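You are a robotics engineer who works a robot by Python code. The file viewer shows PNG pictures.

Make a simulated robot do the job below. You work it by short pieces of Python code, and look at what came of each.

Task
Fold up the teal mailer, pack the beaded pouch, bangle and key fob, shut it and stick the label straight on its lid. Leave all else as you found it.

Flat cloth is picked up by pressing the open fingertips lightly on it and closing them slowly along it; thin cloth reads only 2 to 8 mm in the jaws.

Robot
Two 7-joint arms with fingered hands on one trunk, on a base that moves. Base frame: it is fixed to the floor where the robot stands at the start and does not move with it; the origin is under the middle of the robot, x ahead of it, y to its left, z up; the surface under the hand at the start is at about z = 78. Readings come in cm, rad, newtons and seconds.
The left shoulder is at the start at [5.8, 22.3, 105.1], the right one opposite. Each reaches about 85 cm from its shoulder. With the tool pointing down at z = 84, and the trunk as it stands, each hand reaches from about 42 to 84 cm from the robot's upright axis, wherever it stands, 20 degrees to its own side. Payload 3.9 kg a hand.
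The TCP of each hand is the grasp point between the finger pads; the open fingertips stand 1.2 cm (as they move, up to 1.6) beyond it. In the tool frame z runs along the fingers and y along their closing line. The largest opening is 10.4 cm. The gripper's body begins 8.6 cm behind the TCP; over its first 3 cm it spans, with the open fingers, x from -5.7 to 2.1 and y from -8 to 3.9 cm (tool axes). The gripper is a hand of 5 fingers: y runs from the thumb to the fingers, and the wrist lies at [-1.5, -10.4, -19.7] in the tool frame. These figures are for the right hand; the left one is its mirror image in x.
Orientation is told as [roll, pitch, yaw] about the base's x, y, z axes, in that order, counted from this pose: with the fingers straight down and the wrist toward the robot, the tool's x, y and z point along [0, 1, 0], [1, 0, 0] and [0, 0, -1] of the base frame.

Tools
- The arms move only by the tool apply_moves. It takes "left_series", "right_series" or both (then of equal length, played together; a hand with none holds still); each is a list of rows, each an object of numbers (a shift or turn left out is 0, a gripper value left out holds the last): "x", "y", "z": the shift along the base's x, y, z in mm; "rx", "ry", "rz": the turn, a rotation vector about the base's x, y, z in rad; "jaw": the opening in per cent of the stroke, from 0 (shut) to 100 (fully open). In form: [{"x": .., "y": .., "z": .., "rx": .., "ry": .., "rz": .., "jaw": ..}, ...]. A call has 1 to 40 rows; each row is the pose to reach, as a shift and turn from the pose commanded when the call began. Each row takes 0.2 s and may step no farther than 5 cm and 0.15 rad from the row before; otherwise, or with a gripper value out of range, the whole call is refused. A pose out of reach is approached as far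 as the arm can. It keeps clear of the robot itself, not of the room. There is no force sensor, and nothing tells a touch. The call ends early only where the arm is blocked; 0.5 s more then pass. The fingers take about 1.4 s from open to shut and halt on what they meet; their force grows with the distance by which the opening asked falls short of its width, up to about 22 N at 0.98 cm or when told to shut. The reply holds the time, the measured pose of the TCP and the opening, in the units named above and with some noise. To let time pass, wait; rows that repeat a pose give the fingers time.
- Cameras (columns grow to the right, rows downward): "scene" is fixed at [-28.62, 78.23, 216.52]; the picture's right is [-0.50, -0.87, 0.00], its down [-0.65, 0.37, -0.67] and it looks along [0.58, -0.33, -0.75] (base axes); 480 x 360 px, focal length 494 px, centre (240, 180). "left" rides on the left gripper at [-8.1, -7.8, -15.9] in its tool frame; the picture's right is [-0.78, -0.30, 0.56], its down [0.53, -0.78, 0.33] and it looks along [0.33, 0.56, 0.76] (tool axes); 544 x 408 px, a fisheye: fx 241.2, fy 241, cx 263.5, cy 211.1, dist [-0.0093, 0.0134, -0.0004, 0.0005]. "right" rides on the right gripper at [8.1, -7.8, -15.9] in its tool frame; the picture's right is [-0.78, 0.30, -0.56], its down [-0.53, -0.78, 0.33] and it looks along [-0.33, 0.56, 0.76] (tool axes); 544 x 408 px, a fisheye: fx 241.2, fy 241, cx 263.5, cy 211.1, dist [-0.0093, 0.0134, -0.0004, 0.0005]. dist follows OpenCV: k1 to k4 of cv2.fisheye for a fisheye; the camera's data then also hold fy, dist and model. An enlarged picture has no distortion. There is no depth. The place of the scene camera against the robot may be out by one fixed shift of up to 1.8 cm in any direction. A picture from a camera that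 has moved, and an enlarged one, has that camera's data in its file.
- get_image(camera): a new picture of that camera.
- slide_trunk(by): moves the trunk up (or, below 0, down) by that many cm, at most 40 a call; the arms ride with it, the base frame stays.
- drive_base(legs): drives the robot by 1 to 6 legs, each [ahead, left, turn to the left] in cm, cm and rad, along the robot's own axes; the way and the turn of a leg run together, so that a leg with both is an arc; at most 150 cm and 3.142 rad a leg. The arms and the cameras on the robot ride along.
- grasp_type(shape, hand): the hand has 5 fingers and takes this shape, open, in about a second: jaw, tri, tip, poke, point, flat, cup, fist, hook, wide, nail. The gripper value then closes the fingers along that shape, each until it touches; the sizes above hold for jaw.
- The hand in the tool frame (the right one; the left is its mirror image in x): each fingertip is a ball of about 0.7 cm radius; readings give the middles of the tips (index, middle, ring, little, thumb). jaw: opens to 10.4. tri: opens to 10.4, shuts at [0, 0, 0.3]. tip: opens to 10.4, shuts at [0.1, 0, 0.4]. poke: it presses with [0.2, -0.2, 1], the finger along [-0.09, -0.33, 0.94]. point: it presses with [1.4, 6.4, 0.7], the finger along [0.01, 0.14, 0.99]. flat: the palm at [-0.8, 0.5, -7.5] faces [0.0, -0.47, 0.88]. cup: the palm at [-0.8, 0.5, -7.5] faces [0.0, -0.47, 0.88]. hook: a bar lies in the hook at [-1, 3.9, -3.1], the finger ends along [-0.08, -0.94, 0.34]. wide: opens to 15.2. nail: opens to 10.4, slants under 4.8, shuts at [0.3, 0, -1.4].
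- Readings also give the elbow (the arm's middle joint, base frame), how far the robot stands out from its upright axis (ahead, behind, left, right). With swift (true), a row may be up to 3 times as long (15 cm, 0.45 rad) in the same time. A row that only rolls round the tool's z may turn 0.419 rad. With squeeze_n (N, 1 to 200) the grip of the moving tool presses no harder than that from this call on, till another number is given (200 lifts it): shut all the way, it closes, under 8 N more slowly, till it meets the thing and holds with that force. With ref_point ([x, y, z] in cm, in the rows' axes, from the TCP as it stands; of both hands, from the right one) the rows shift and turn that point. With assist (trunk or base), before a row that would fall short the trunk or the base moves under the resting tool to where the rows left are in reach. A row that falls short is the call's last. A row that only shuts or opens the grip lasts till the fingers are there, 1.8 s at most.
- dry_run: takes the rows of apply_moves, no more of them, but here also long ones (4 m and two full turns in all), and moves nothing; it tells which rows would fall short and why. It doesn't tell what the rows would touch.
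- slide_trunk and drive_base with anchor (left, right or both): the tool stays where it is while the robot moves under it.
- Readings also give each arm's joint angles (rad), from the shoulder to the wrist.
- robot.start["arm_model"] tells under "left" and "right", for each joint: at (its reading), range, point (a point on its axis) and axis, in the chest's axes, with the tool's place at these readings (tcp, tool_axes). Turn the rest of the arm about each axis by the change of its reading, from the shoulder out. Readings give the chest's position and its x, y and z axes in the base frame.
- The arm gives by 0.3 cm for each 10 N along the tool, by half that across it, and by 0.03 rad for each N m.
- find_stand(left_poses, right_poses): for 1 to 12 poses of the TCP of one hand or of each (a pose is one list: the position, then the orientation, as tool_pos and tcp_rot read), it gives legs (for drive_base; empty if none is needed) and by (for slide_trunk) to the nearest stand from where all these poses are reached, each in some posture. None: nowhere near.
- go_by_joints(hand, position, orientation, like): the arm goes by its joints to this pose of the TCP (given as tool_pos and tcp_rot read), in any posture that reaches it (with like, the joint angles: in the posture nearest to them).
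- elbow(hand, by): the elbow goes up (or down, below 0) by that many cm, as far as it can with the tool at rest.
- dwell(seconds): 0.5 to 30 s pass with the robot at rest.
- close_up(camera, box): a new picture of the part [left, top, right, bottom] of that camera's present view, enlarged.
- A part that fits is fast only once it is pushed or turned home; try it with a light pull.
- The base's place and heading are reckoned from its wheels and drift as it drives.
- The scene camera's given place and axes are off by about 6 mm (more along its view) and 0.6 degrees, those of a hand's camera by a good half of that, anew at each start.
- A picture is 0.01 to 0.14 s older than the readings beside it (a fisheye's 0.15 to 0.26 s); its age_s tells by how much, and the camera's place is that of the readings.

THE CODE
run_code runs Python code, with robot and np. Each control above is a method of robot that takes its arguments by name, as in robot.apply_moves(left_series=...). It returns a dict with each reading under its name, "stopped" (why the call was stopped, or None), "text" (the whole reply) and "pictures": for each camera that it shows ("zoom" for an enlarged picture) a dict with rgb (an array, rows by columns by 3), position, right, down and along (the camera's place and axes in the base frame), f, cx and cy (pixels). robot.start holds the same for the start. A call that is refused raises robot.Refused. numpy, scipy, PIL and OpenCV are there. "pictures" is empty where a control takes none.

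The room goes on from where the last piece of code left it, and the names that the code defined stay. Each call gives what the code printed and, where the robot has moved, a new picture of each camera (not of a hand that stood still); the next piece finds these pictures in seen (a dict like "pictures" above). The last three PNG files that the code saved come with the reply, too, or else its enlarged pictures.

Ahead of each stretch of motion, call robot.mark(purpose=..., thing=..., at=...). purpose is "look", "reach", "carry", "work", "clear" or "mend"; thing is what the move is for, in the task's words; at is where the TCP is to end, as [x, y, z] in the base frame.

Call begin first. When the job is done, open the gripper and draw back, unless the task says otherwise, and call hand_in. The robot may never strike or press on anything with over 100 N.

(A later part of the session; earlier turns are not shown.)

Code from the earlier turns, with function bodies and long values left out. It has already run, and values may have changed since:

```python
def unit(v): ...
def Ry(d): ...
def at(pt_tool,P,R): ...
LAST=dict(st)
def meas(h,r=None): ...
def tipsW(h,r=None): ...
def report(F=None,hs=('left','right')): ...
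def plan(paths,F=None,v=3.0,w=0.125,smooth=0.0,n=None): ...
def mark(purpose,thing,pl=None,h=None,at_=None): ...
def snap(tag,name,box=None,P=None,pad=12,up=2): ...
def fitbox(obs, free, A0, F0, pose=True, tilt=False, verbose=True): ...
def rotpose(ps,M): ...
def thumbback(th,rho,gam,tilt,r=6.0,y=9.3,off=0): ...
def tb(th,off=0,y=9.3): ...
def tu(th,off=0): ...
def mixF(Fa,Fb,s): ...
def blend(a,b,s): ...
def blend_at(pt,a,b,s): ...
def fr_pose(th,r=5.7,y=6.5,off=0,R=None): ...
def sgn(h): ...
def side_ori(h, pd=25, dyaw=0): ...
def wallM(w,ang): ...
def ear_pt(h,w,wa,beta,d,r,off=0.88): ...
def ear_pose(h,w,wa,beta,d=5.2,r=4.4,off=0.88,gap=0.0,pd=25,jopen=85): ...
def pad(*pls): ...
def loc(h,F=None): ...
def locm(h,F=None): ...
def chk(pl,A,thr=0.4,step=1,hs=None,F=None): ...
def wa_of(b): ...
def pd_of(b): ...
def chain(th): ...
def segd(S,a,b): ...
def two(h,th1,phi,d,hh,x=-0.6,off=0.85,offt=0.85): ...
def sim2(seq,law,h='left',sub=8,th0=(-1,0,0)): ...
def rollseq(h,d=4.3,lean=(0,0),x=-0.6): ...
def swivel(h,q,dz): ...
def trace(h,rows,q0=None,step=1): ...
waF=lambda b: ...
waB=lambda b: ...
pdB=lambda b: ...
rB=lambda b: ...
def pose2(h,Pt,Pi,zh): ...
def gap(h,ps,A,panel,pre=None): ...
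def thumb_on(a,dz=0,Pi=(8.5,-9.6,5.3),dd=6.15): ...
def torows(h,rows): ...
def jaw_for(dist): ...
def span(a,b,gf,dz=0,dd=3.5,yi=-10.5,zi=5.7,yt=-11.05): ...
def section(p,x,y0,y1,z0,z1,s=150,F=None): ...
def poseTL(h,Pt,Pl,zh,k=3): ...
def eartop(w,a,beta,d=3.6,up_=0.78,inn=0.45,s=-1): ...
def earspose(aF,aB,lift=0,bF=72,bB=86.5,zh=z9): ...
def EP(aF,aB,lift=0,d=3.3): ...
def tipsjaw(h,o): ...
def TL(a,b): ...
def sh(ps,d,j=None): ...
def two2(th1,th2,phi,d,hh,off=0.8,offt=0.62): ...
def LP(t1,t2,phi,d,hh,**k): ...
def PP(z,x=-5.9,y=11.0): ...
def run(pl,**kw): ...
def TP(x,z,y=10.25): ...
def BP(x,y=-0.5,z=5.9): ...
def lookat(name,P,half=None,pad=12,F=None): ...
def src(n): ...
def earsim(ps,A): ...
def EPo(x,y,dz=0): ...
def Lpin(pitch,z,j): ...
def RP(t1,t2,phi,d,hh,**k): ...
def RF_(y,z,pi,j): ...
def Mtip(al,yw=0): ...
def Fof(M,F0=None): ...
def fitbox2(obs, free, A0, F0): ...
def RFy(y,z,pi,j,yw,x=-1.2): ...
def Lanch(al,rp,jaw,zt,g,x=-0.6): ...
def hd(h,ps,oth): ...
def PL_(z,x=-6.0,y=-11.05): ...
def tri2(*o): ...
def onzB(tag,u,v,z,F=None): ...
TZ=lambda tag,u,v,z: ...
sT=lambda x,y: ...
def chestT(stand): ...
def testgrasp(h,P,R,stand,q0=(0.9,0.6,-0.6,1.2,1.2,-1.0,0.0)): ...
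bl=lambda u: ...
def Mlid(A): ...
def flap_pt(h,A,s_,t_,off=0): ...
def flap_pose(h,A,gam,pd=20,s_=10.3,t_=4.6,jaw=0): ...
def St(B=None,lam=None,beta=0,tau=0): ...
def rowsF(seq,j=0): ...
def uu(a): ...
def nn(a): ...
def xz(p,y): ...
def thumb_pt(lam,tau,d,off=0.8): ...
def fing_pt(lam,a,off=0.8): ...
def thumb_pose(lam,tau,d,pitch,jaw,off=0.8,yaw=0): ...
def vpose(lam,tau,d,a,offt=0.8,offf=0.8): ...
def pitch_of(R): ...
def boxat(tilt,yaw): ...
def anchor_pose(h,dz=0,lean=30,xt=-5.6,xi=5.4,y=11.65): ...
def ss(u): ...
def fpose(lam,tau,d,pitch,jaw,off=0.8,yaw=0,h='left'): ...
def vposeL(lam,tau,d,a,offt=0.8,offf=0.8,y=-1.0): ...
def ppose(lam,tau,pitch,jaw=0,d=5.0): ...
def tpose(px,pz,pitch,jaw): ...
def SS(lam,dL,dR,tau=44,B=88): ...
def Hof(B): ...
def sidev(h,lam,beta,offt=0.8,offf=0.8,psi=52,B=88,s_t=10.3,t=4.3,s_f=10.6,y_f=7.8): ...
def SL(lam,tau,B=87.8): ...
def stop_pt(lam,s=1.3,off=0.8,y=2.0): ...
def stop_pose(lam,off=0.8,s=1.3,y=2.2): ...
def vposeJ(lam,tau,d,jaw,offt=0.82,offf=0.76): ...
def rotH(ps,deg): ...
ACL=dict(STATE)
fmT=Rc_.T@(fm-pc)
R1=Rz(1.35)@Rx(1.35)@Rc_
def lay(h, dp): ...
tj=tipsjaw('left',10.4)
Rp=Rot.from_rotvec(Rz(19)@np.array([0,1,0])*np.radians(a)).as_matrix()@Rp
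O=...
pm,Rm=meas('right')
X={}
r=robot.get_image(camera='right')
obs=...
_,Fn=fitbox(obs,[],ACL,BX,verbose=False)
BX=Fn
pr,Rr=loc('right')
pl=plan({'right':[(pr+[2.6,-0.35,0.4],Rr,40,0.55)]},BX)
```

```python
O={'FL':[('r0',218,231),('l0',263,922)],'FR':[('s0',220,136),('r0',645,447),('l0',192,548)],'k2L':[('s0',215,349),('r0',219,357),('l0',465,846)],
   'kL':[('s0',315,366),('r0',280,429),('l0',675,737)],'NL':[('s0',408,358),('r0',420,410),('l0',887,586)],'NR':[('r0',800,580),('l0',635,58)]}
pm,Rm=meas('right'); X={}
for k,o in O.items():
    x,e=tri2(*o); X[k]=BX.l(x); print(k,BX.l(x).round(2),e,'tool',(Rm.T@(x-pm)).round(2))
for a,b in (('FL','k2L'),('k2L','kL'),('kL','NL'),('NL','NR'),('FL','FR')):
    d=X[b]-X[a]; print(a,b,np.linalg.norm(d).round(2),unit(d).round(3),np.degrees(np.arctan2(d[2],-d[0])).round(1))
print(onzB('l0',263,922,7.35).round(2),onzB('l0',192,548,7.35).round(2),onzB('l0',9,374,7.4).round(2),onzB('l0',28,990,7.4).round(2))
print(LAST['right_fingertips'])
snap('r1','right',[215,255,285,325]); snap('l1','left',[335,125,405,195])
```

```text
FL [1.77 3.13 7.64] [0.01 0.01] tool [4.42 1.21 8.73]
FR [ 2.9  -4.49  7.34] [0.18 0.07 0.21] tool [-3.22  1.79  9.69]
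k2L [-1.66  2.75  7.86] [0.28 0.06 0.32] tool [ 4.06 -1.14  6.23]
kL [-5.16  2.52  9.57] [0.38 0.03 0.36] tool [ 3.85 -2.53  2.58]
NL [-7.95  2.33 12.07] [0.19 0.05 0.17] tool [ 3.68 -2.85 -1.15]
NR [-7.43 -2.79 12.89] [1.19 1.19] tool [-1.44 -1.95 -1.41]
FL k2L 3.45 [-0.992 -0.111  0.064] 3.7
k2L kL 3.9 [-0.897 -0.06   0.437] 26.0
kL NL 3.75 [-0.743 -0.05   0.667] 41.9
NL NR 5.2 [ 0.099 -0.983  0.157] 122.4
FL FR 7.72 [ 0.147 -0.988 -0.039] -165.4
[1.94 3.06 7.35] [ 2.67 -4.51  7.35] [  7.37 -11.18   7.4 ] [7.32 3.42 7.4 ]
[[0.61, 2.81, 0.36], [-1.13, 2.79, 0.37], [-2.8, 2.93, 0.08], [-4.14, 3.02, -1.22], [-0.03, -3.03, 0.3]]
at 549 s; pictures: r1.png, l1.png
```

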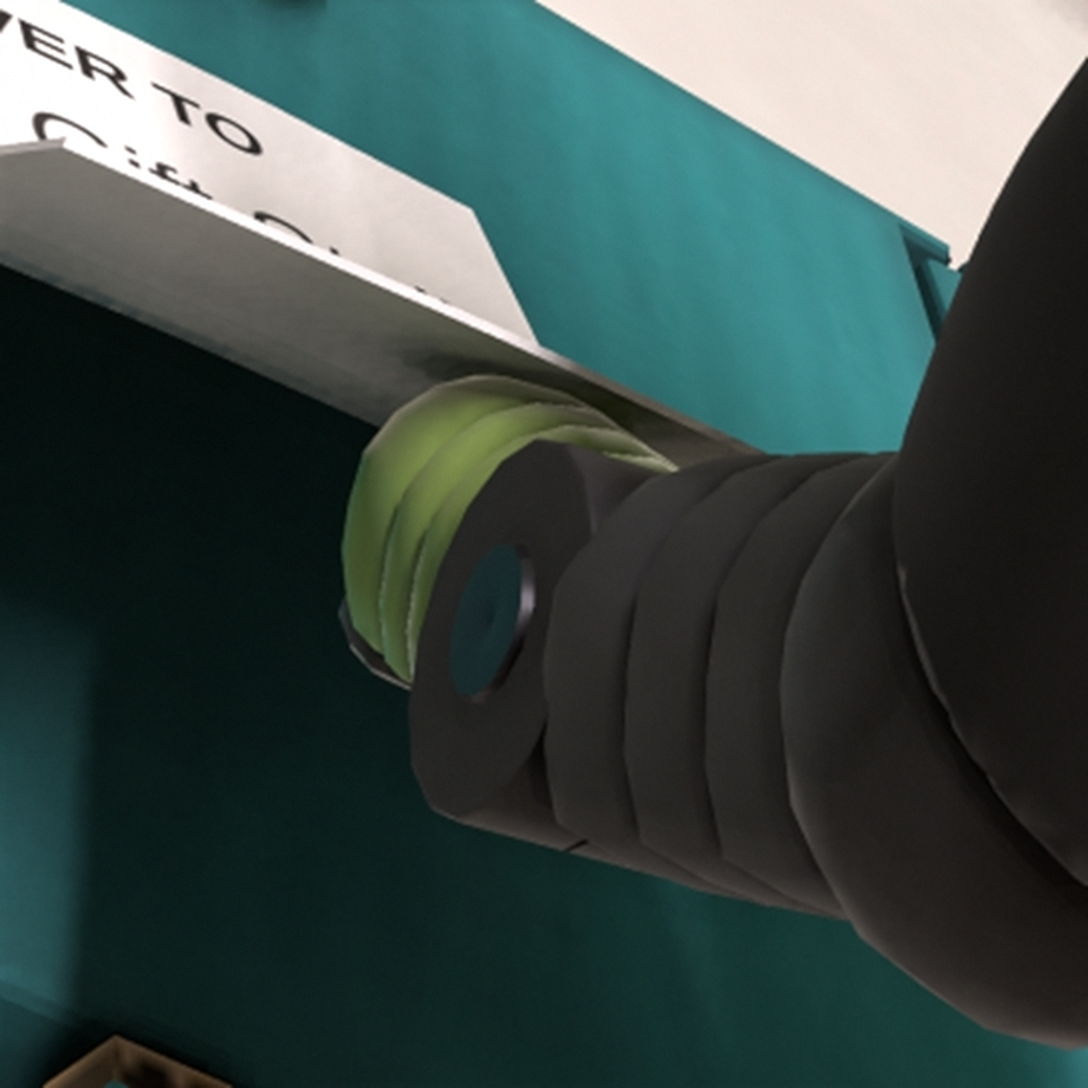

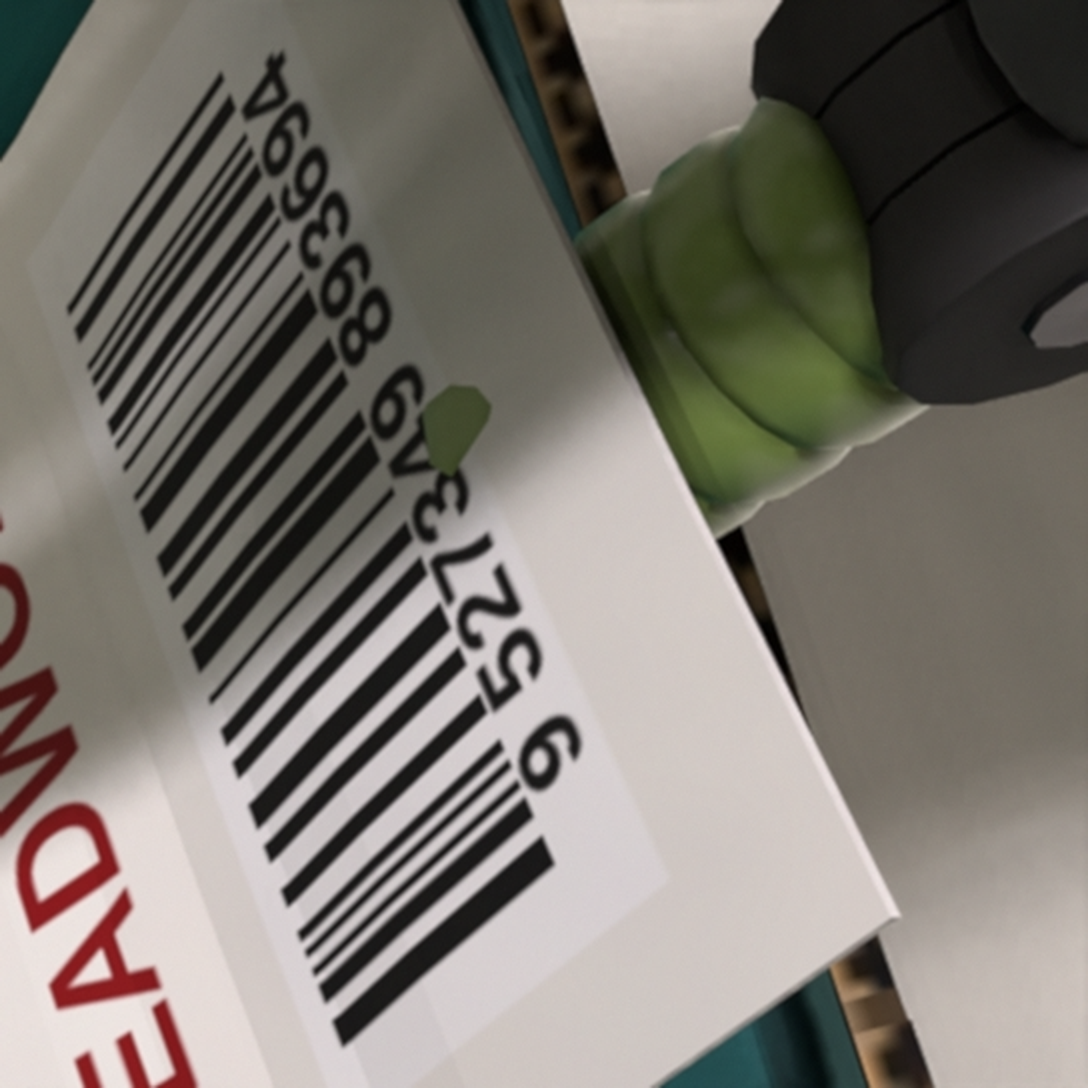

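```python
thT=lambda o: np.array([0,-0.75-o/2,0.3])
pr,Rr=loc('right'); th0=pr+Rr@thT(4.4)
fm2=fmT+np.array([0,-0.25,0.15])
ph,_=at(fm2,[5.6,-1.9,8.6],R1); th1=ph+R1@thT(1.45); print(th0.round(2),th1.round(2),ph.round(2))
Rm_=blend((pr,Rr),(ph,R1),0.6)[1]
pm_,_=at(thT(1.45),th0+[1.2,-0.1,2.4],Rm_)
pl=plan({'right':[(pm_,Rm_,14,1.0),(ph,R1,14,1.0)],
         'left':[at(tj[0],[5.0,-2.0,11.0],Rp)+(100,1.2),at(tj[0],[5.2,-1.2,12.6],Rp)+(100,0.4)]},BX,smooth=0.6)
pl['right']=[(p,R,14.0) for p,R,j in pl['right']]
print(len(pl['left'])); chk(pl,ACL,thr=0.5)
for a,b in zip(pl['right'],pl['left']): print(BX.l(a[0]+a[1]@thT(1.45)).round(2),'far(free)',BX.l(a[0]+a[1]@fm2).round(1),BX.l(b[0]+b[1]@tj[0]).round(1))
```

```text
[-6.85 -1.26 10.67] [-2.85 -1.34 13.23] [-2.71 -1.5  14.72]
9
0 left ['lid:f0d 0.2']
[-5.76 -1.27 11.86] far(free) [-0.3 -1.9  3.9] [ 5.1 -2.2  8.3]
[-5.73 -1.29 12.19] far(free) [ 0.3 -1.8  4.6] [ 5.1 -2.1  9.4]
[-5.7  -1.32 12.53] far(free) [ 0.9 -1.8  5.5] [ 5.  -2.  10.5]
[-5.62 -1.34 12.86] far(free) [ 1.4 -1.9  6.3] [ 5.  -1.9 11.2]
[-5.26 -1.35 13.06] far(free) [ 2.2 -1.9  7. ] [ 5.1 -1.8 11.5]
[-4.62 -1.35 13.12] far(free) [ 3.2 -1.9  7.4] [ 5.1 -1.6 11.8]
[-3.91 -1.34 13.16] far(free) [ 4.2 -1.9  7.9] [ 5.1 -1.4 12.1]
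[-3.21 -1.34 13.21] far(free) [ 5.1 -1.9  8.4] [ 5.2 -1.3 12.4]
[-2.85 -1.34 13.23] far(free) [ 5.6 -1.9  8.6] [ 5.2 -1.2 12.6]
at 549 s; pictures: none, as the robot has not moved
```

```python
mark('mend','label',pl,'right'); run(pl); report(BX)
snap('s0','scene',[225,205,305,285])
Pl2=[[7.5,2.5,7],[7.5,-6.5,7],[-5.5,2.5,15],[-5.5,-6.5,15],[-3,2.5,7]]
snap('r0','right',[160,215,290,325]); snap('l0','left',P=Pl2,pad=10)
```

```text
t 551.1 stopped None
left tcp [ 3.79  4.53 13.25] err [-0.02 -0.01 -0.  ] [-0.     0.    -0.002] open 10.29 jaw q [ 1.48  0.33 -0.88  1.31  1.31 -1.48 -0.42] elbow [-20.  32.  20.]
   tips [[5.09, -1.1, 12.6], [6.82, -0.63, 12.64], [8.36, -0.19, 13.02], [9.77, 0.26, 15.19], [1.89, 10.07, 13.42]]
right tcp [-2.88 -1.47 14.89] err [-0.17  0.03  0.17] [-0.007 -0.001  0.005] open 1.32 wide q [ 1.23  0.38 -1.62  2.01 -0.88 -1.7   1.64] elbow [-25. -32.  12.]
   tips [[-2.11, -0.94, 16.1], [-2.16, -2.73, 16.03], [-2.68, -4.37, 15.99], [-3.76, -5.77, 16.24], [-3.03, -1.36, 13.49]]
at 553 s; pictures: scene, right, left, s0.png, r0.png, l0.png
```

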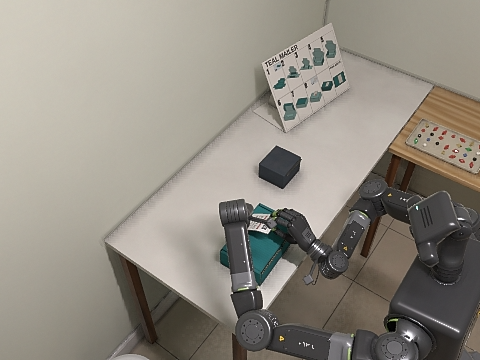

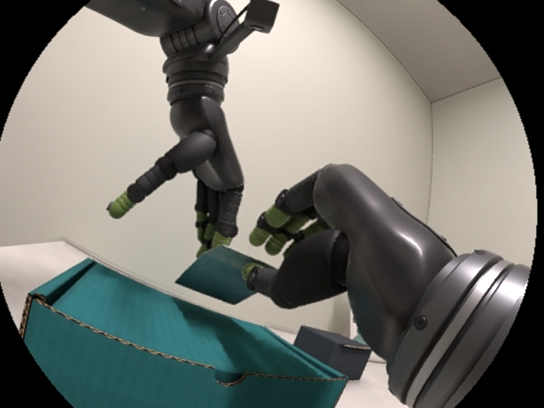

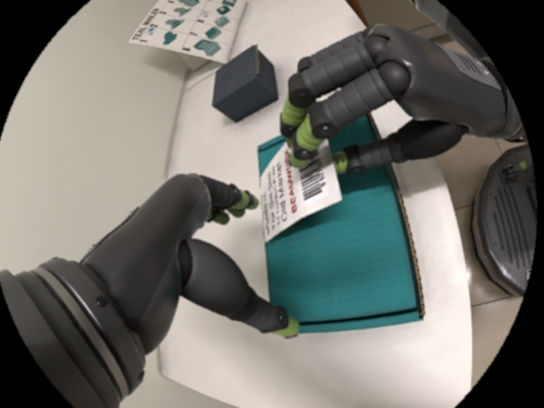

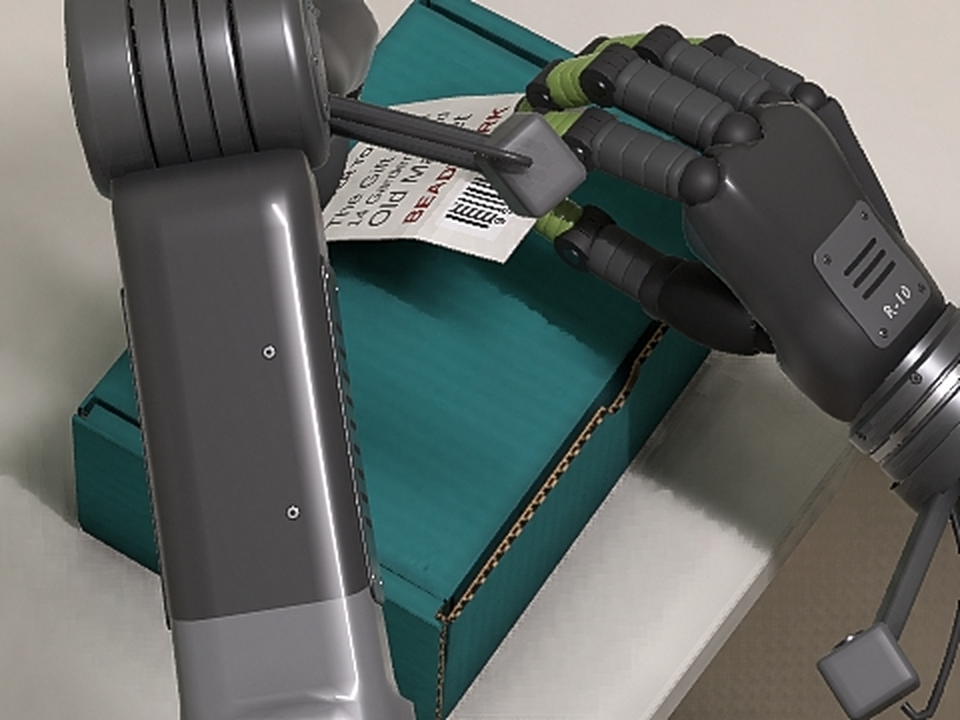

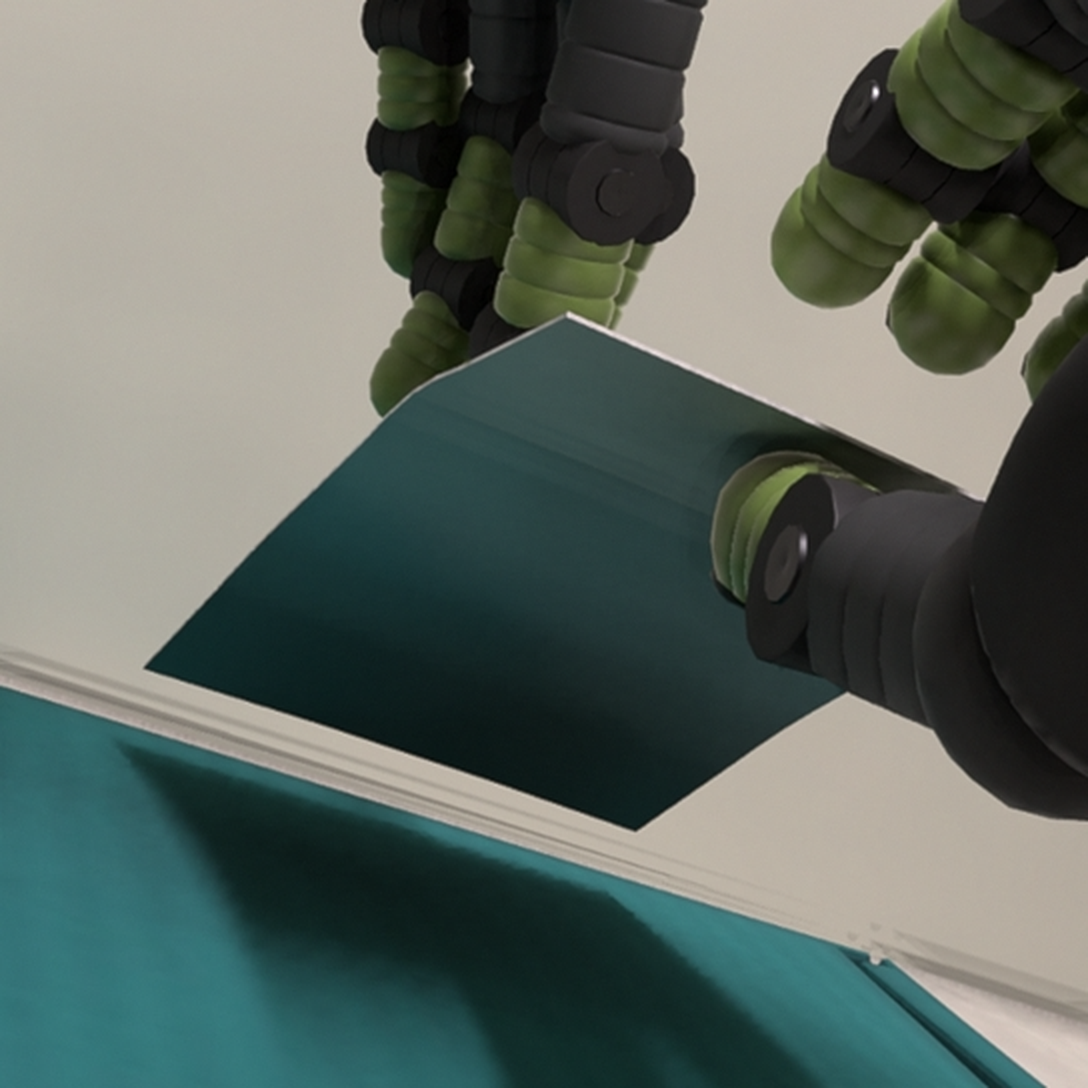

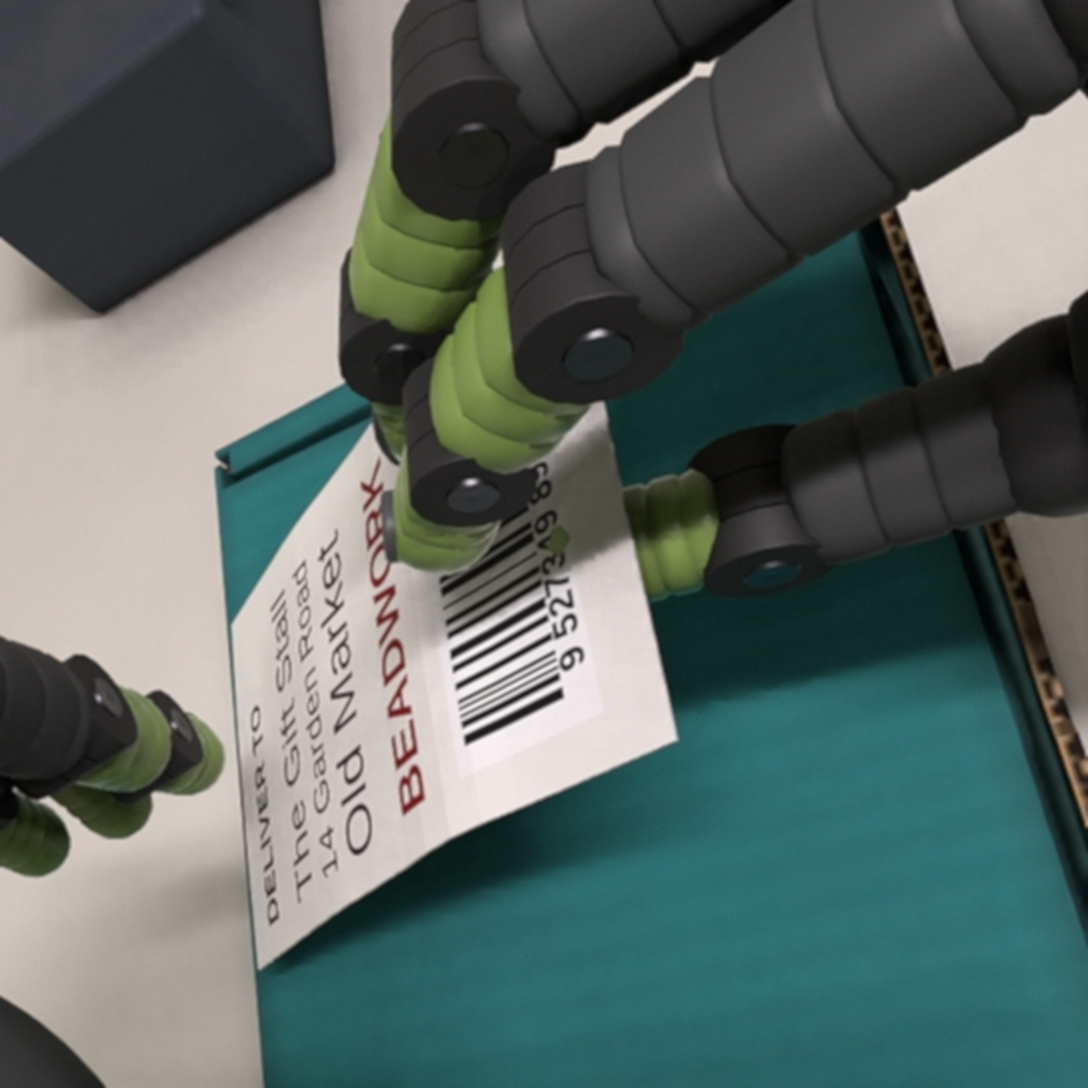

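```python
O={'FL':[('r0',144,667),('l0',259,968)],'FR':[('r0',636,831),('l0',231,626)],'kL':[('s0',418,239),('r0',420,390),('l0',452,840)],'NL':[('s0',503,262),('r0',567,313),('l0',678,741)]}
pm,Rm=meas('right'); X={}
for k,o in O.items():
    x,e=tri2(*o); X[k]=BX.l(x); print(k,BX.l(x).round(2),e,'tool',(Rm.T@(x-pm)).round(2))
for a,b in (('FL','kL'),('kL','NL'),('FL','FR')):
    d=X[b]-X[a]; print(a,b,np.linalg.norm(d).round(2),unit(d).round(3),np.degrees(np.arctan2(d[2],-d[0])).round(1))
print('lid back edge',onzB('l0',215,468,7.4).round(2),onzB('l0',268,1080,7.4).round(2),'lid front',onzB('l0',862,232,7.05).round(2),onzB('l0',1075,940,7.05).round(2))
```

```text
FL [6.62 1.75 8.23] [0.02 0.02] tool [ 2.97 -3.9  10.99]
FR [ 6.73 -6.2   8.15] [0.01 0.01] tool [-4.93 -3.11 11.23]
kL [-0.34  1.97 12.89] [0.12 0.15 0.06] tool [ 3.34 -1.52  2.97]
NL [-3.88  1.96 14.05] [0.18 0.09 0.15] tool [ 3.29 -1.46 -0.75]
FL kL 8.37 [-0.83   0.026  0.556] 33.8
kL NL 3.73 [-0.951 -0.002  0.309] 18.0
FL FR 7.95 [ 0.014 -1.    -0.01 ] -144.0
lid back edge [  7.38 -11.24   7.4 ] [7.2  3.88 7.4 ] lid front [-7.3  -9.37  7.05] [-7.13  3.98  7.05]
at 553 s; pictures: none, as the robot has not moved
```

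```python
pc,Rc_=loc('right'); k1T=Rc_.T@(np.array([-0.34,1.96-3.77,12.89])-pc); YK=-1.85
def kp(x,z,th,y=YK): return at(k1T,[x,y,z],Ry(th-18)@Rc_)+(14,)
PIN=np.array([2.9,-2.2,8.1])
pl=plan({'right':[kp(-0.3,11.8,18)+(0.5,),kp(-1.0,10.3,25)+(0.6,),kp(-1.45,8.8,36)+(0.6,),kp(-1.78,7.45,48)+(0.5,)],
         'left':[at(tj[0],[4.6,-1.6,12.2],Rp)+(100,0.25),at(tj[0],PIN+[0.5,0,2.6],Rp)+(100,0.5),at(tj[0],PIN+[0,0,1.2],Rp)+(100,0.5)]},BX,smooth=0.6)
print(len(pl['left'])); chk(pl,ACL,thr=0.5)
for a,b in zip(pl['right'],pl['left']): print('thumb',BX.l(a[0]+a[1]@thT(1.45)).round(2),'k1',BX.l(a[0]+a[1]@k1T).round(2),'left',BX.l(b[0]+b[1]@tj[0]).round(1))
trace('right',pl['right'],step=6)
```

```text
12
8 right ['HANDS f0m-f0p 2.7']
8 left ['HANDS f0p-f0m 2.7']
9 right ['HANDS f0m-f0p 2.3']
9 left ['HANDS f0p-f0m 2.3']
10 right ['HANDS f0m-f0p 1.9']
10 left ['HANDS f0p-f0m 1.9']
11 right ['HANDS f0m-f0p 1.7']
11 left ['HANDS f0p-f0m 1.7']
thumb [-2.85 -1.34 13.02] k1 [-0.33 -1.82 12.68] left [ 5.1 -1.3 12.5]
thumb [-2.83 -1.36 12.64] k1 [-0.32 -1.83 12.3 ] left [ 4.9 -1.4 12.4]
thumb [-2.84 -1.37 12.26] k1 [-0.33 -1.84 11.91] left [ 4.8 -1.5 12.3]
thumb [-2.97 -1.38 11.86] k1 [-0.47 -1.85 11.44] left [ 4.6 -1.6 12.2]
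thumb [-3.19 -1.38 11.44] k1 [-0.71 -1.85 10.92] left [ 4.3 -1.7 11.8]
thumb [-3.4  -1.38 11.02] k1 [-0.94 -1.85 10.38] left [ 4.  -1.9 11.5]
thumb [-3.55 -1.38 10.6 ] k1 [-1.14 -1.85  9.8 ] left [ 3.8 -2.  11.2]
thumb [-3.66 -1.38 10.18] k1 [-1.32 -1.85  9.2 ] left [ 3.5 -2.1 10.8]
thumb [-3.74 -1.38  9.8 ] k1 [-1.48 -1.85  8.64] left [ 3.3 -2.2 10.4]
thumb [-3.76 -1.38  9.47] k1 [-1.6  -1.85  8.15] left [ 3.1 -2.2 10. ]
thumb [-3.78 -1.38  9.16] k1 [-1.72 -1.85  7.68] left [ 3.  -2.2  9.5]
thumb [-3.79 -1.38  9.  ] k1 [-1.78 -1.85  7.45] left [ 2.9 -2.2  9.3]
0 0.0 [ 1.17  0.37 -1.57  1.99 -0.91 -1.65  1.62] el [-26. -32.  10.] wr [-25.  -2.  10.] 38.0
6 0.0 [ 0.93  0.33 -1.3   2.05 -0.85 -1.51  1.39] el [-30. -31.   5.] wr [-26.  -2.  12.] 36.0
11 0.0 [ 0.87  0.23 -1.05  2.08 -0.51 -1.57  1.09] el [-31. -27.   3.] wr [-24.  -2.  18.] 35.0
at 553 s; pictures: none, as the robot has not moved
```

```python
PIN=np.array([2.3,-2.2,8.1])
pl=plan({'right':[kp(-0.3,11.8,18)+(0.5,),kp(-1.0,10.3,24)+(0.6,),kp(-1.45,8.8,33)+(0.6,),kp(-1.78,7.45,43)+(0.45,)],
         'left':[at(tj[0],[4.6,-1.6,12.2],Rp)+(100,0.25),at(tj[0],PIN+[0.9,0,2.6],Rp)+(100,0.5),at(tj[0],PIN+[0,0,1.2],Rp)+(100,0.5)]},BX,smooth=0.6)
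chk(pl,ACL,thr=0.5,hs=['right'])
mark('mend','label',pl,'right'); run(pl); report(BX)
Pl=[[7.5,2.5,7],[7.5,-6.5,7],[-7.5,2.5,11],[-7.5,-6.5,11],[-7.5,2.5,7]]
snap('s0','scene',[225,205,305,285]); snap('r0','right',P=Pl+[[2,-2,14]],pad=6); snap('l0','left',P=Pl,pad=14)
```

```text
8 right ['HANDS f0m-f0p 2.7']
9 right ['HANDS f0m-f0p 2.3']
10 right ['HANDS f0m-f0p 1.8']
11 right ['HANDS f0m-f0p 1.6']
t 555.6 stopped None
left tcp [0.88 3.48 9.84] err [-0.02 -0.06 -0.11] [ 0.001  0.    -0.002] open 10.29 jaw q [ 1.38  0.37 -0.9   1.46  1.26 -1.45 -0.33] elbow [-21.  33.  18.]
   tips [[2.19, -2.15, 9.19], [3.91, -1.68, 9.23], [5.46, -1.24, 9.61], [6.87, -0.79, 11.78], [-1.02, 9.02, 10.01]]
right tcp [-3.26 -1.52 10.27] err [-0.1   0.02  0.16] [-0.001 -0.005  0.005] open 1.45 wide q [ 1.21  0.37 -1.46  2.1  -0.41 -1.72  1.49] elbow [-25. -32.  12.]
   tips [[-2.02, -1.09, 11.08], [-2.05, -2.77, 10.97], [-2.44, -4.46, 11.22], [-3.38, -5.83, 12.06], [-4.02, -1.48, 8.99]]
at 556 s; pictures: scene, right, left, s0.png, r0.png, l0.png
```

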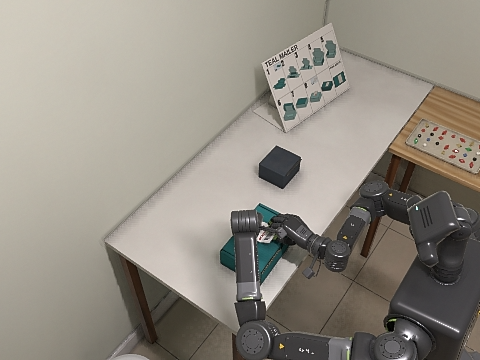

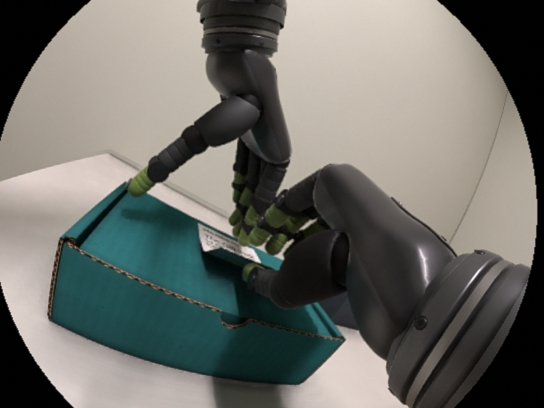

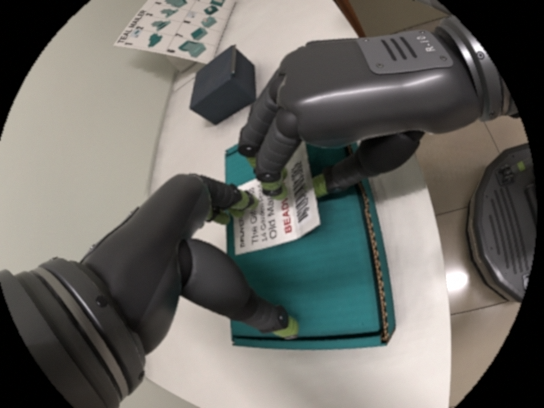

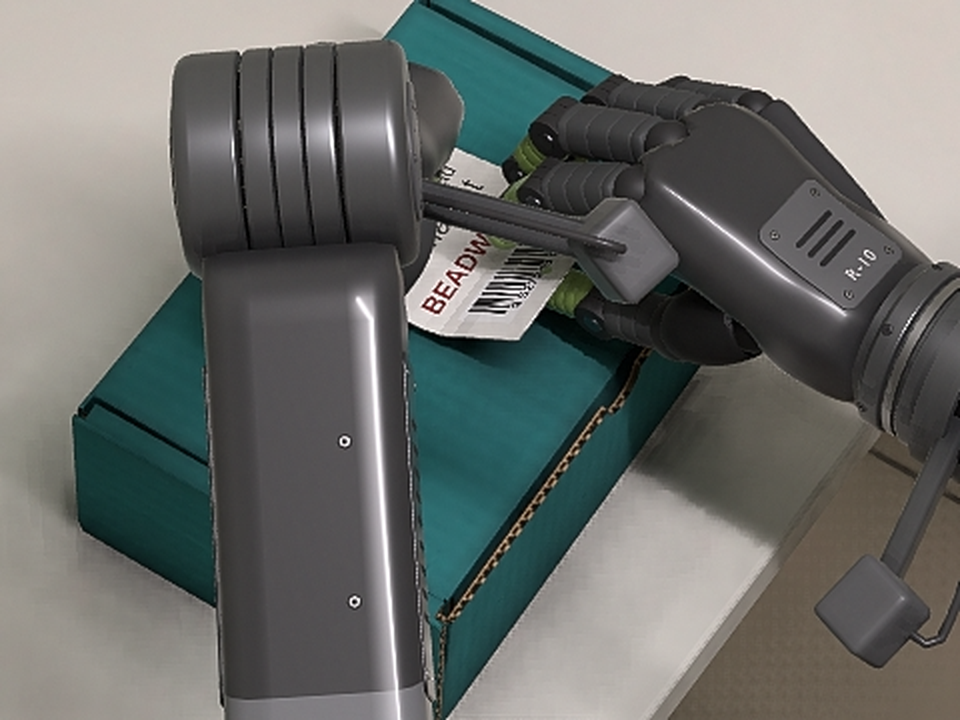

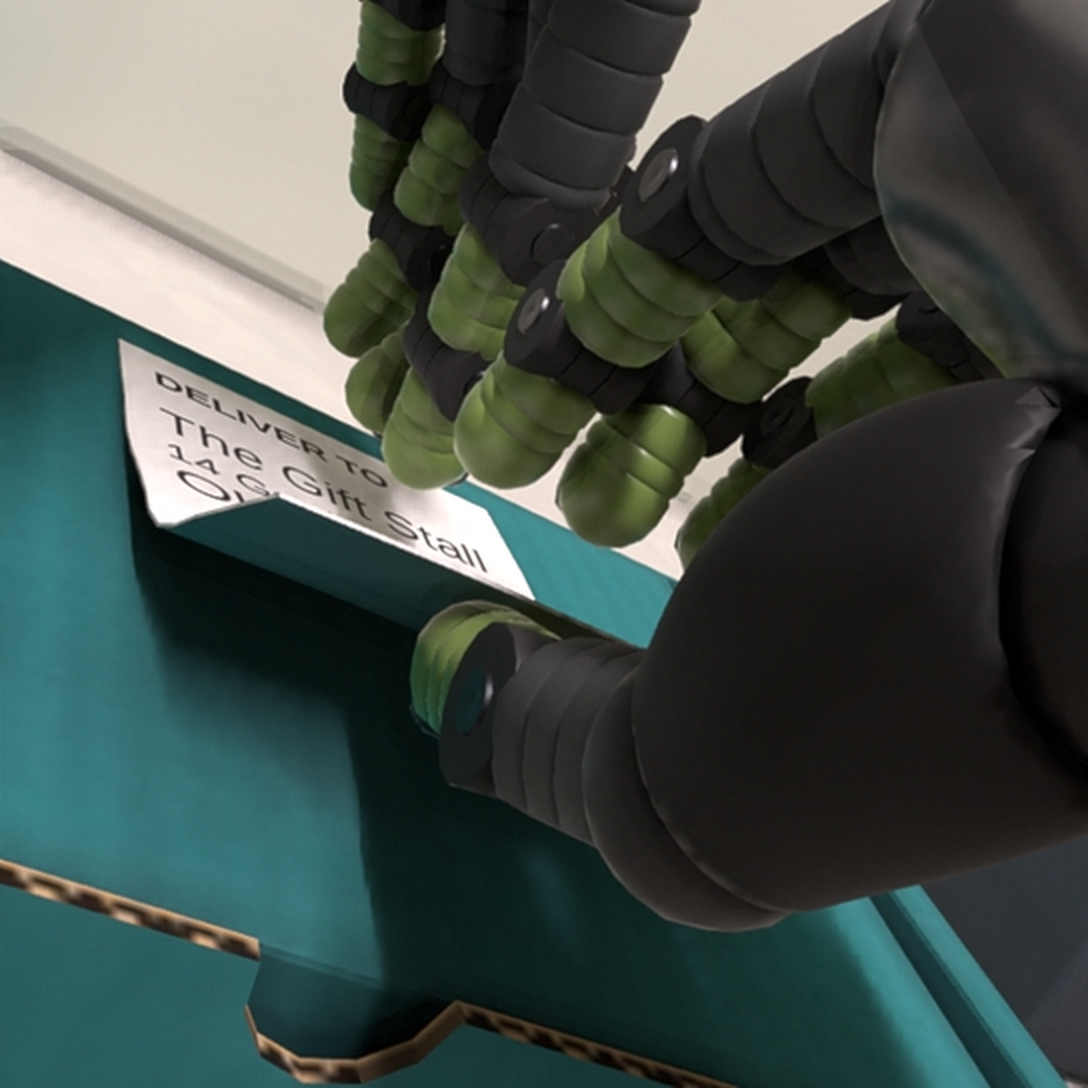

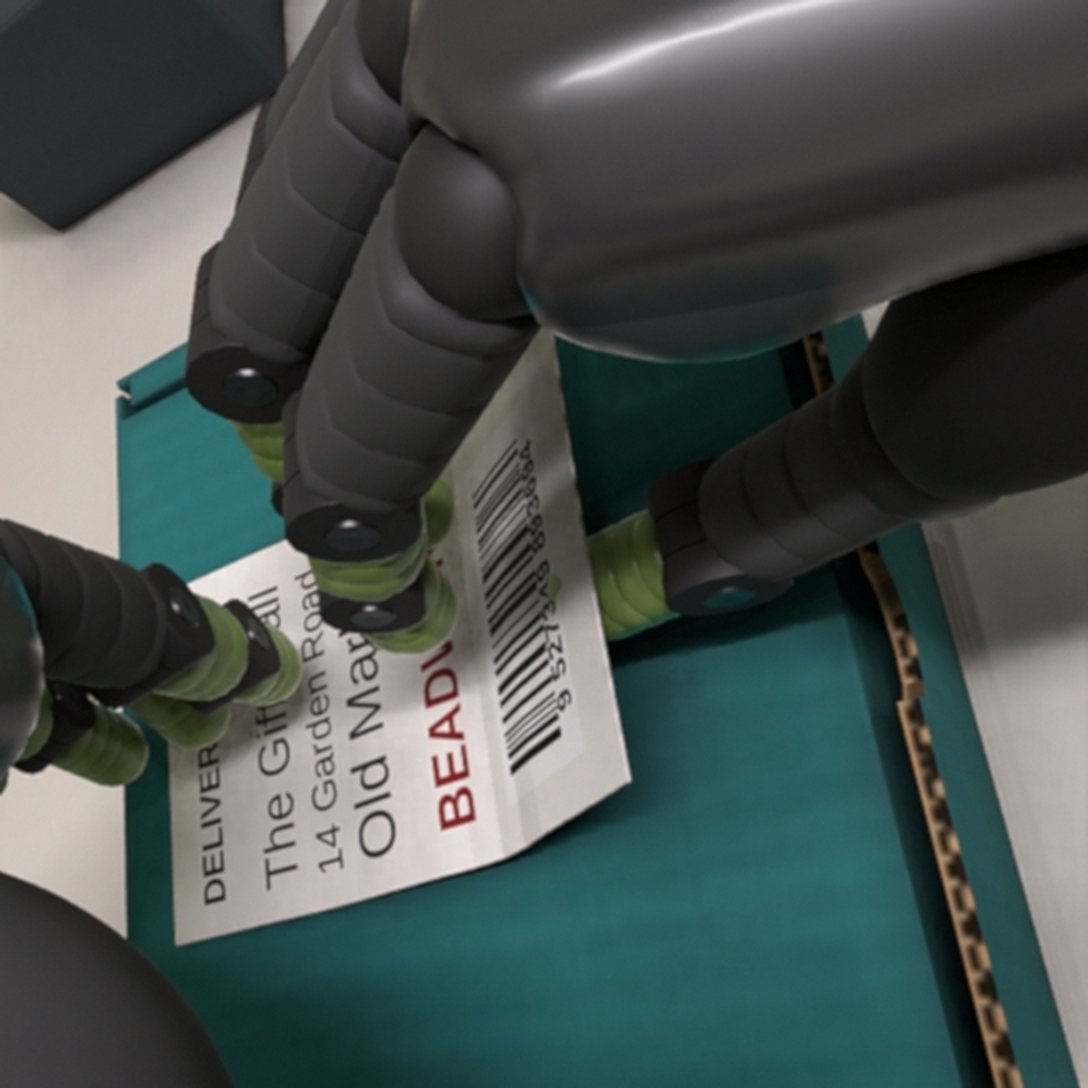

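```python
FL=onzB('l0',176,946,7.4); kL=onzB('l0',505,860,7.45); k2=onzB('l0',345,899,7.35); e1=onzB('l0',167,745,7.4); r1=onzB('l0',190,583,7.4); r2=onzB('l0',283,541,7.35)
print('FL',FL.round(2),'k2L',k2.round(2),'kL',kL.round(2),'far edge pt',e1.round(2),'right edge',r1.round(2),r2.round(2))
c,d=onzB('l0',128,935,7.4),onzB('l0',116,398,7.4); print('lid back',c.round(2),d.round(2))
ang=lambda a,b: np.degrees(np.arctan2(-(a-b)[0],(a-b)[1])).round(2)
print('label far edge',ang(FL,e1),'lid edge',ang(c,d),'left edge',np.degrees(np.arctan2((FL-k2)[1],(FL-k2)[0])).round(2))
for k,o in {'FL':[('r0',118,338),('l0',176,946)],'kL':[('r0',160,525),('l0',512,857),('s0',447,337)],'NL':[('r0',277,493),('l0',632,782),('s0',519,341)]}.items():
    x,e=tri2(*o); print(k,BX.l(x).round(2),e)
print('FR (right cam)',onzB('r0',485,507,7.4).round(2),'FL',onzB('r0',118,338,7.4).round(2))
```

```text
FL [5.94 2.06 7.4 ] k2L [1.9  1.91 7.35] kL [-1.41  1.92  7.45] far edge pt [ 6.03 -2.11  7.4 ] right edge [ 5.24 -5.56  7.4 ] [ 2.74 -5.63  7.35]
lid back [7.23 1.62 7.4 ] [  7.36 -11.25   7.4 ]
label far edge 1.24 lid edge 0.58 left edge 2.16
FL [5.94 2.05 7.39] [0.01 0.01]
kL [-1.71  2.02  7.91] [0.02 0.07 0.06]
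NL [-4.63  2.    9.99] [0.02 0.12 0.11]
FR (right cam) [ 6.17 -5.58  7.4 ] FL [5.93 2.05 7.4 ]
at 556 s; pictures: none, as the robot has not moved
```

```python
PIN=np.array([1.6,-2.1,8.08])
pl=plan({'right':[kp(-1.80,7.05,43)+(0.2,),kp(-1.80,7.04,43)+(0.004,)],
         'left':[at(tj[0],PIN+[0.1,0,0.5],Rp)+(100,0.5),at(tj[0],PIN,Rp)+(100,0.3),at(tj[0],PIN+[0,0,-0.65],Rp)+(100,0.2)]},BX,smooth=0.4)
chk(pl,None,hs=['left'],step=3)
mark('work','label',pl,'left'); run(pl); report(BX)
snap('r0','right',P=Pl+[[2,-2,14]],pad=6); snap('l0','left',P=Pl,pad=14)
```

```text
0 left ['HANDS f0p-f0m 1.4']
3 left ['HANDS f0p-f0m 0.8']
6 left ['HANDS f0p-f0m 0.6']
t 557.7 stopped None
left tcp [0.23 3.42 8.52] err [ 0.02 -0.22  0.44] [-0.019 -0.012  0.   ] open 10.13 jaw q [ 1.35  0.4  -0.92  1.51  1.26 -1.4  -0.31] elbow [-21.  34.  17.]
   tips [[1.6, -2.39, 8.12], [3.27, -1.75, 8.05], [4.81, -1.3, 8.44], [6.19, -0.8, 10.61], [-1.68, 8.96, 8.56]]
right tcp [-3.38 -1.62  9.84] err [-0.2  -0.08  0.14] [-0.001 -0.005  0.005] open 1.46 wide q [ 1.2   0.37 -1.47  2.09 -0.42 -1.71  1.5 ] elbow [-25. -32.  12.]
   tips [[-2.14, -1.18, 10.65], [-2.17, -2.86, 10.54], [-2.56, -4.56, 10.79], [-3.5, -5.93, 11.63], [-4.13, -1.42, 8.56]]
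at 558 s; pictures: scene, right, left, r0.png, l0.png
```

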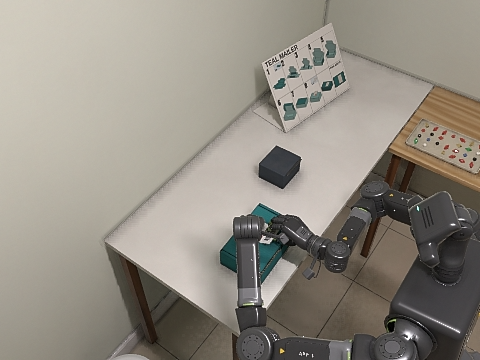

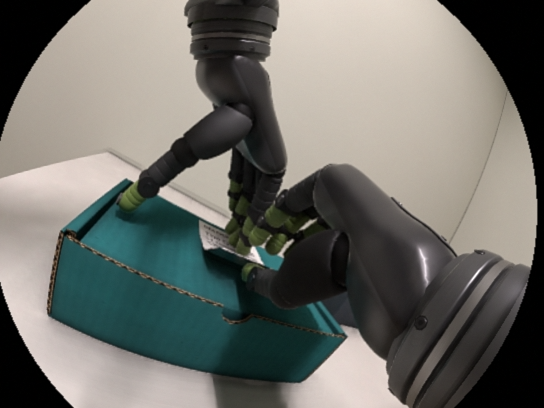

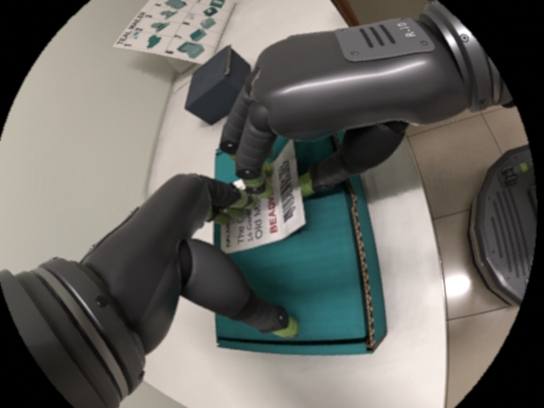

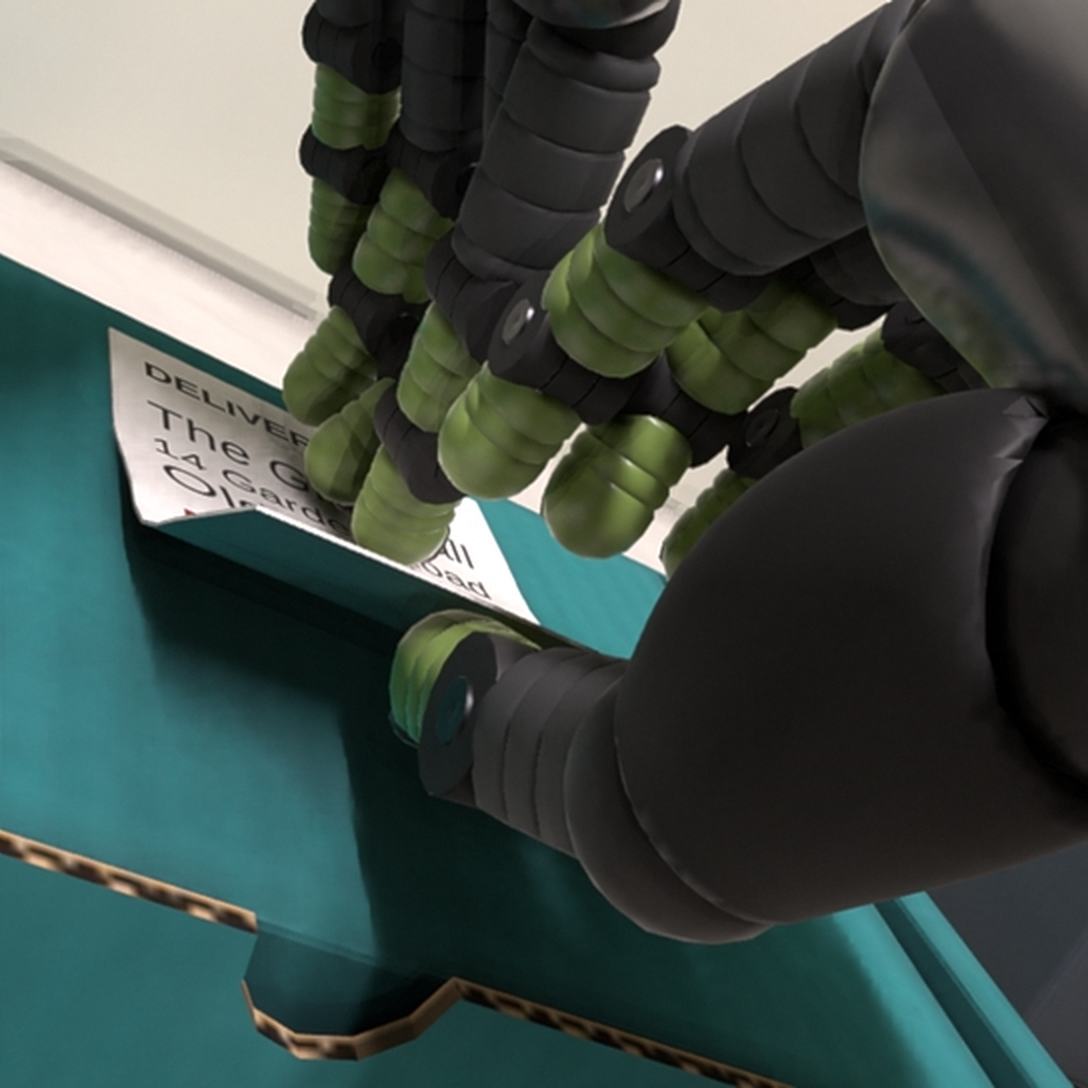

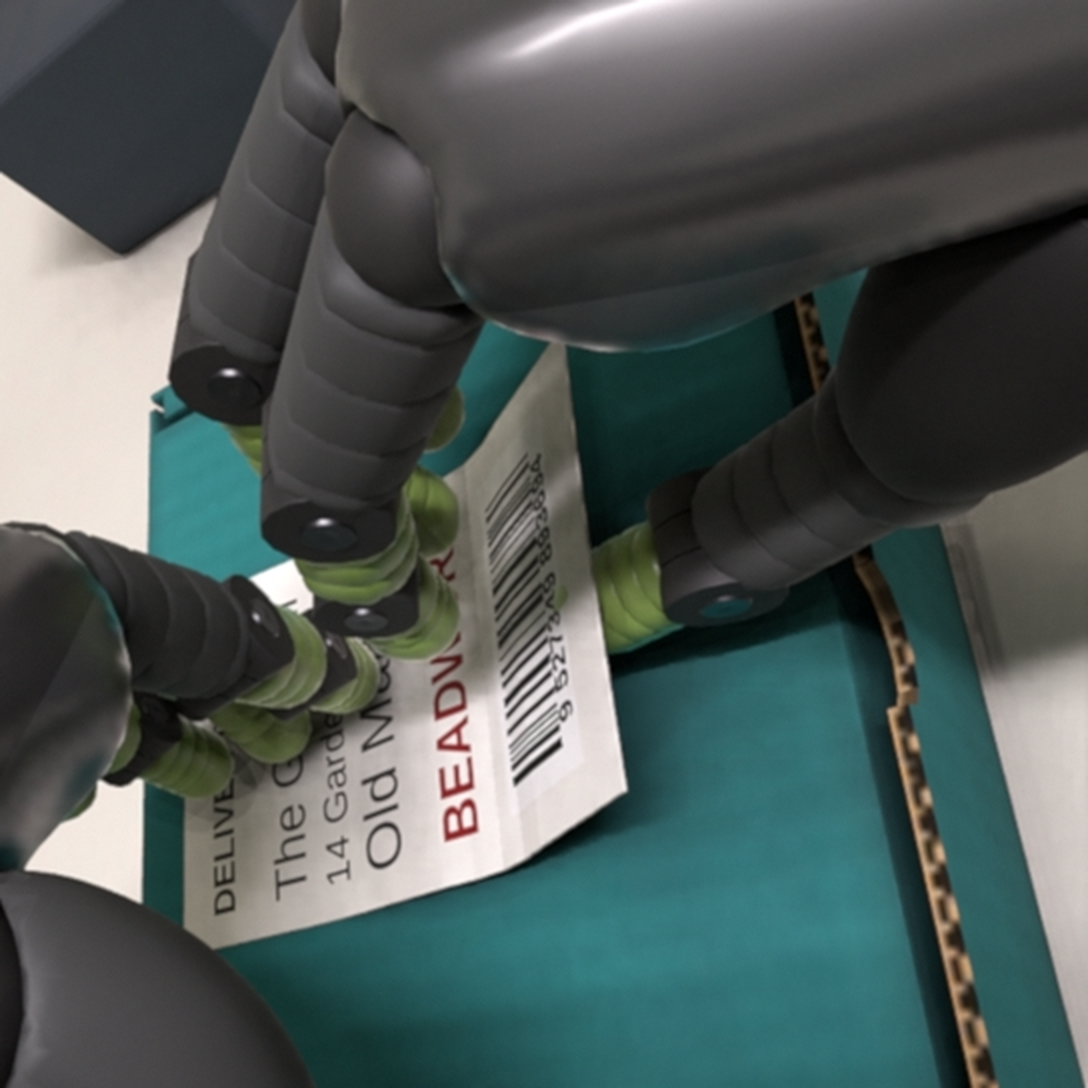

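```python
pr,Rr=loc('right'); tT=thT(1.45); th0=pr+Rr@tT; print(th0.round(2))
def tp(dx,dz,dp,j=14): return at(tT,th0+[dx,0,dz],Ry(dp)@Rr)+(j,)
pl=plan({'right':[tp(-0.75,-0.35,5)+(0.16,)]},BX); print(len(pl['right'])); chk(pl,ACL,thr=0.5,step=2)
mark('work','label',pl,'right'); run(pl); report(BX)
snap('r0','right',P=Pl+[[2,-2,14]],pad=6); snap('l0','left',P=Pl,pad=14)
```

```text
[-3.93 -1.38  8.41]
6
0 right ['lid:td 0.4', 'HANDS f0m-f0p 0.7']
2 right ['lid:td 0.3', 'HANDS f0m-f0p 0.9']
4 right ['lid:td 0.2', 'HANDS f0m-f0p 1.1']
t 559.7 stopped None
left tcp [0.26 3.41 8.56] err [ 0.05 -0.22  0.48] [-0.018 -0.011 -0.001] open 10.32 jaw q [ 1.35  0.4  -0.92  1.51  1.26 -1.4  -0.32] elbow [-21.  34.  17.]
   tips [[1.62, -2.16, 8.07], [3.29, -1.76, 8.08], [4.84, -1.31, 8.47], [6.22, -0.81, 10.65], [-1.65, 8.95, 8.6]]
right tcp [-4.05 -1.58  9.37] err [-0.24 -0.04  0.09] [ 0.    -0.006  0.005] open 1.49 wide q [ 1.2   0.36 -1.42  2.11 -0.32 -1.74  1.46] elbow [-25. -32.  12.]
   tips [[-2.75, -1.15, 10.07], [-2.79, -2.83, 9.96], [-3.15, -4.53, 10.25], [-4.02, -5.9, 11.16], [-4.98, -1.45, 8.06]]
at 560 s; pictures: scene, right, r0.png, l0.png
```

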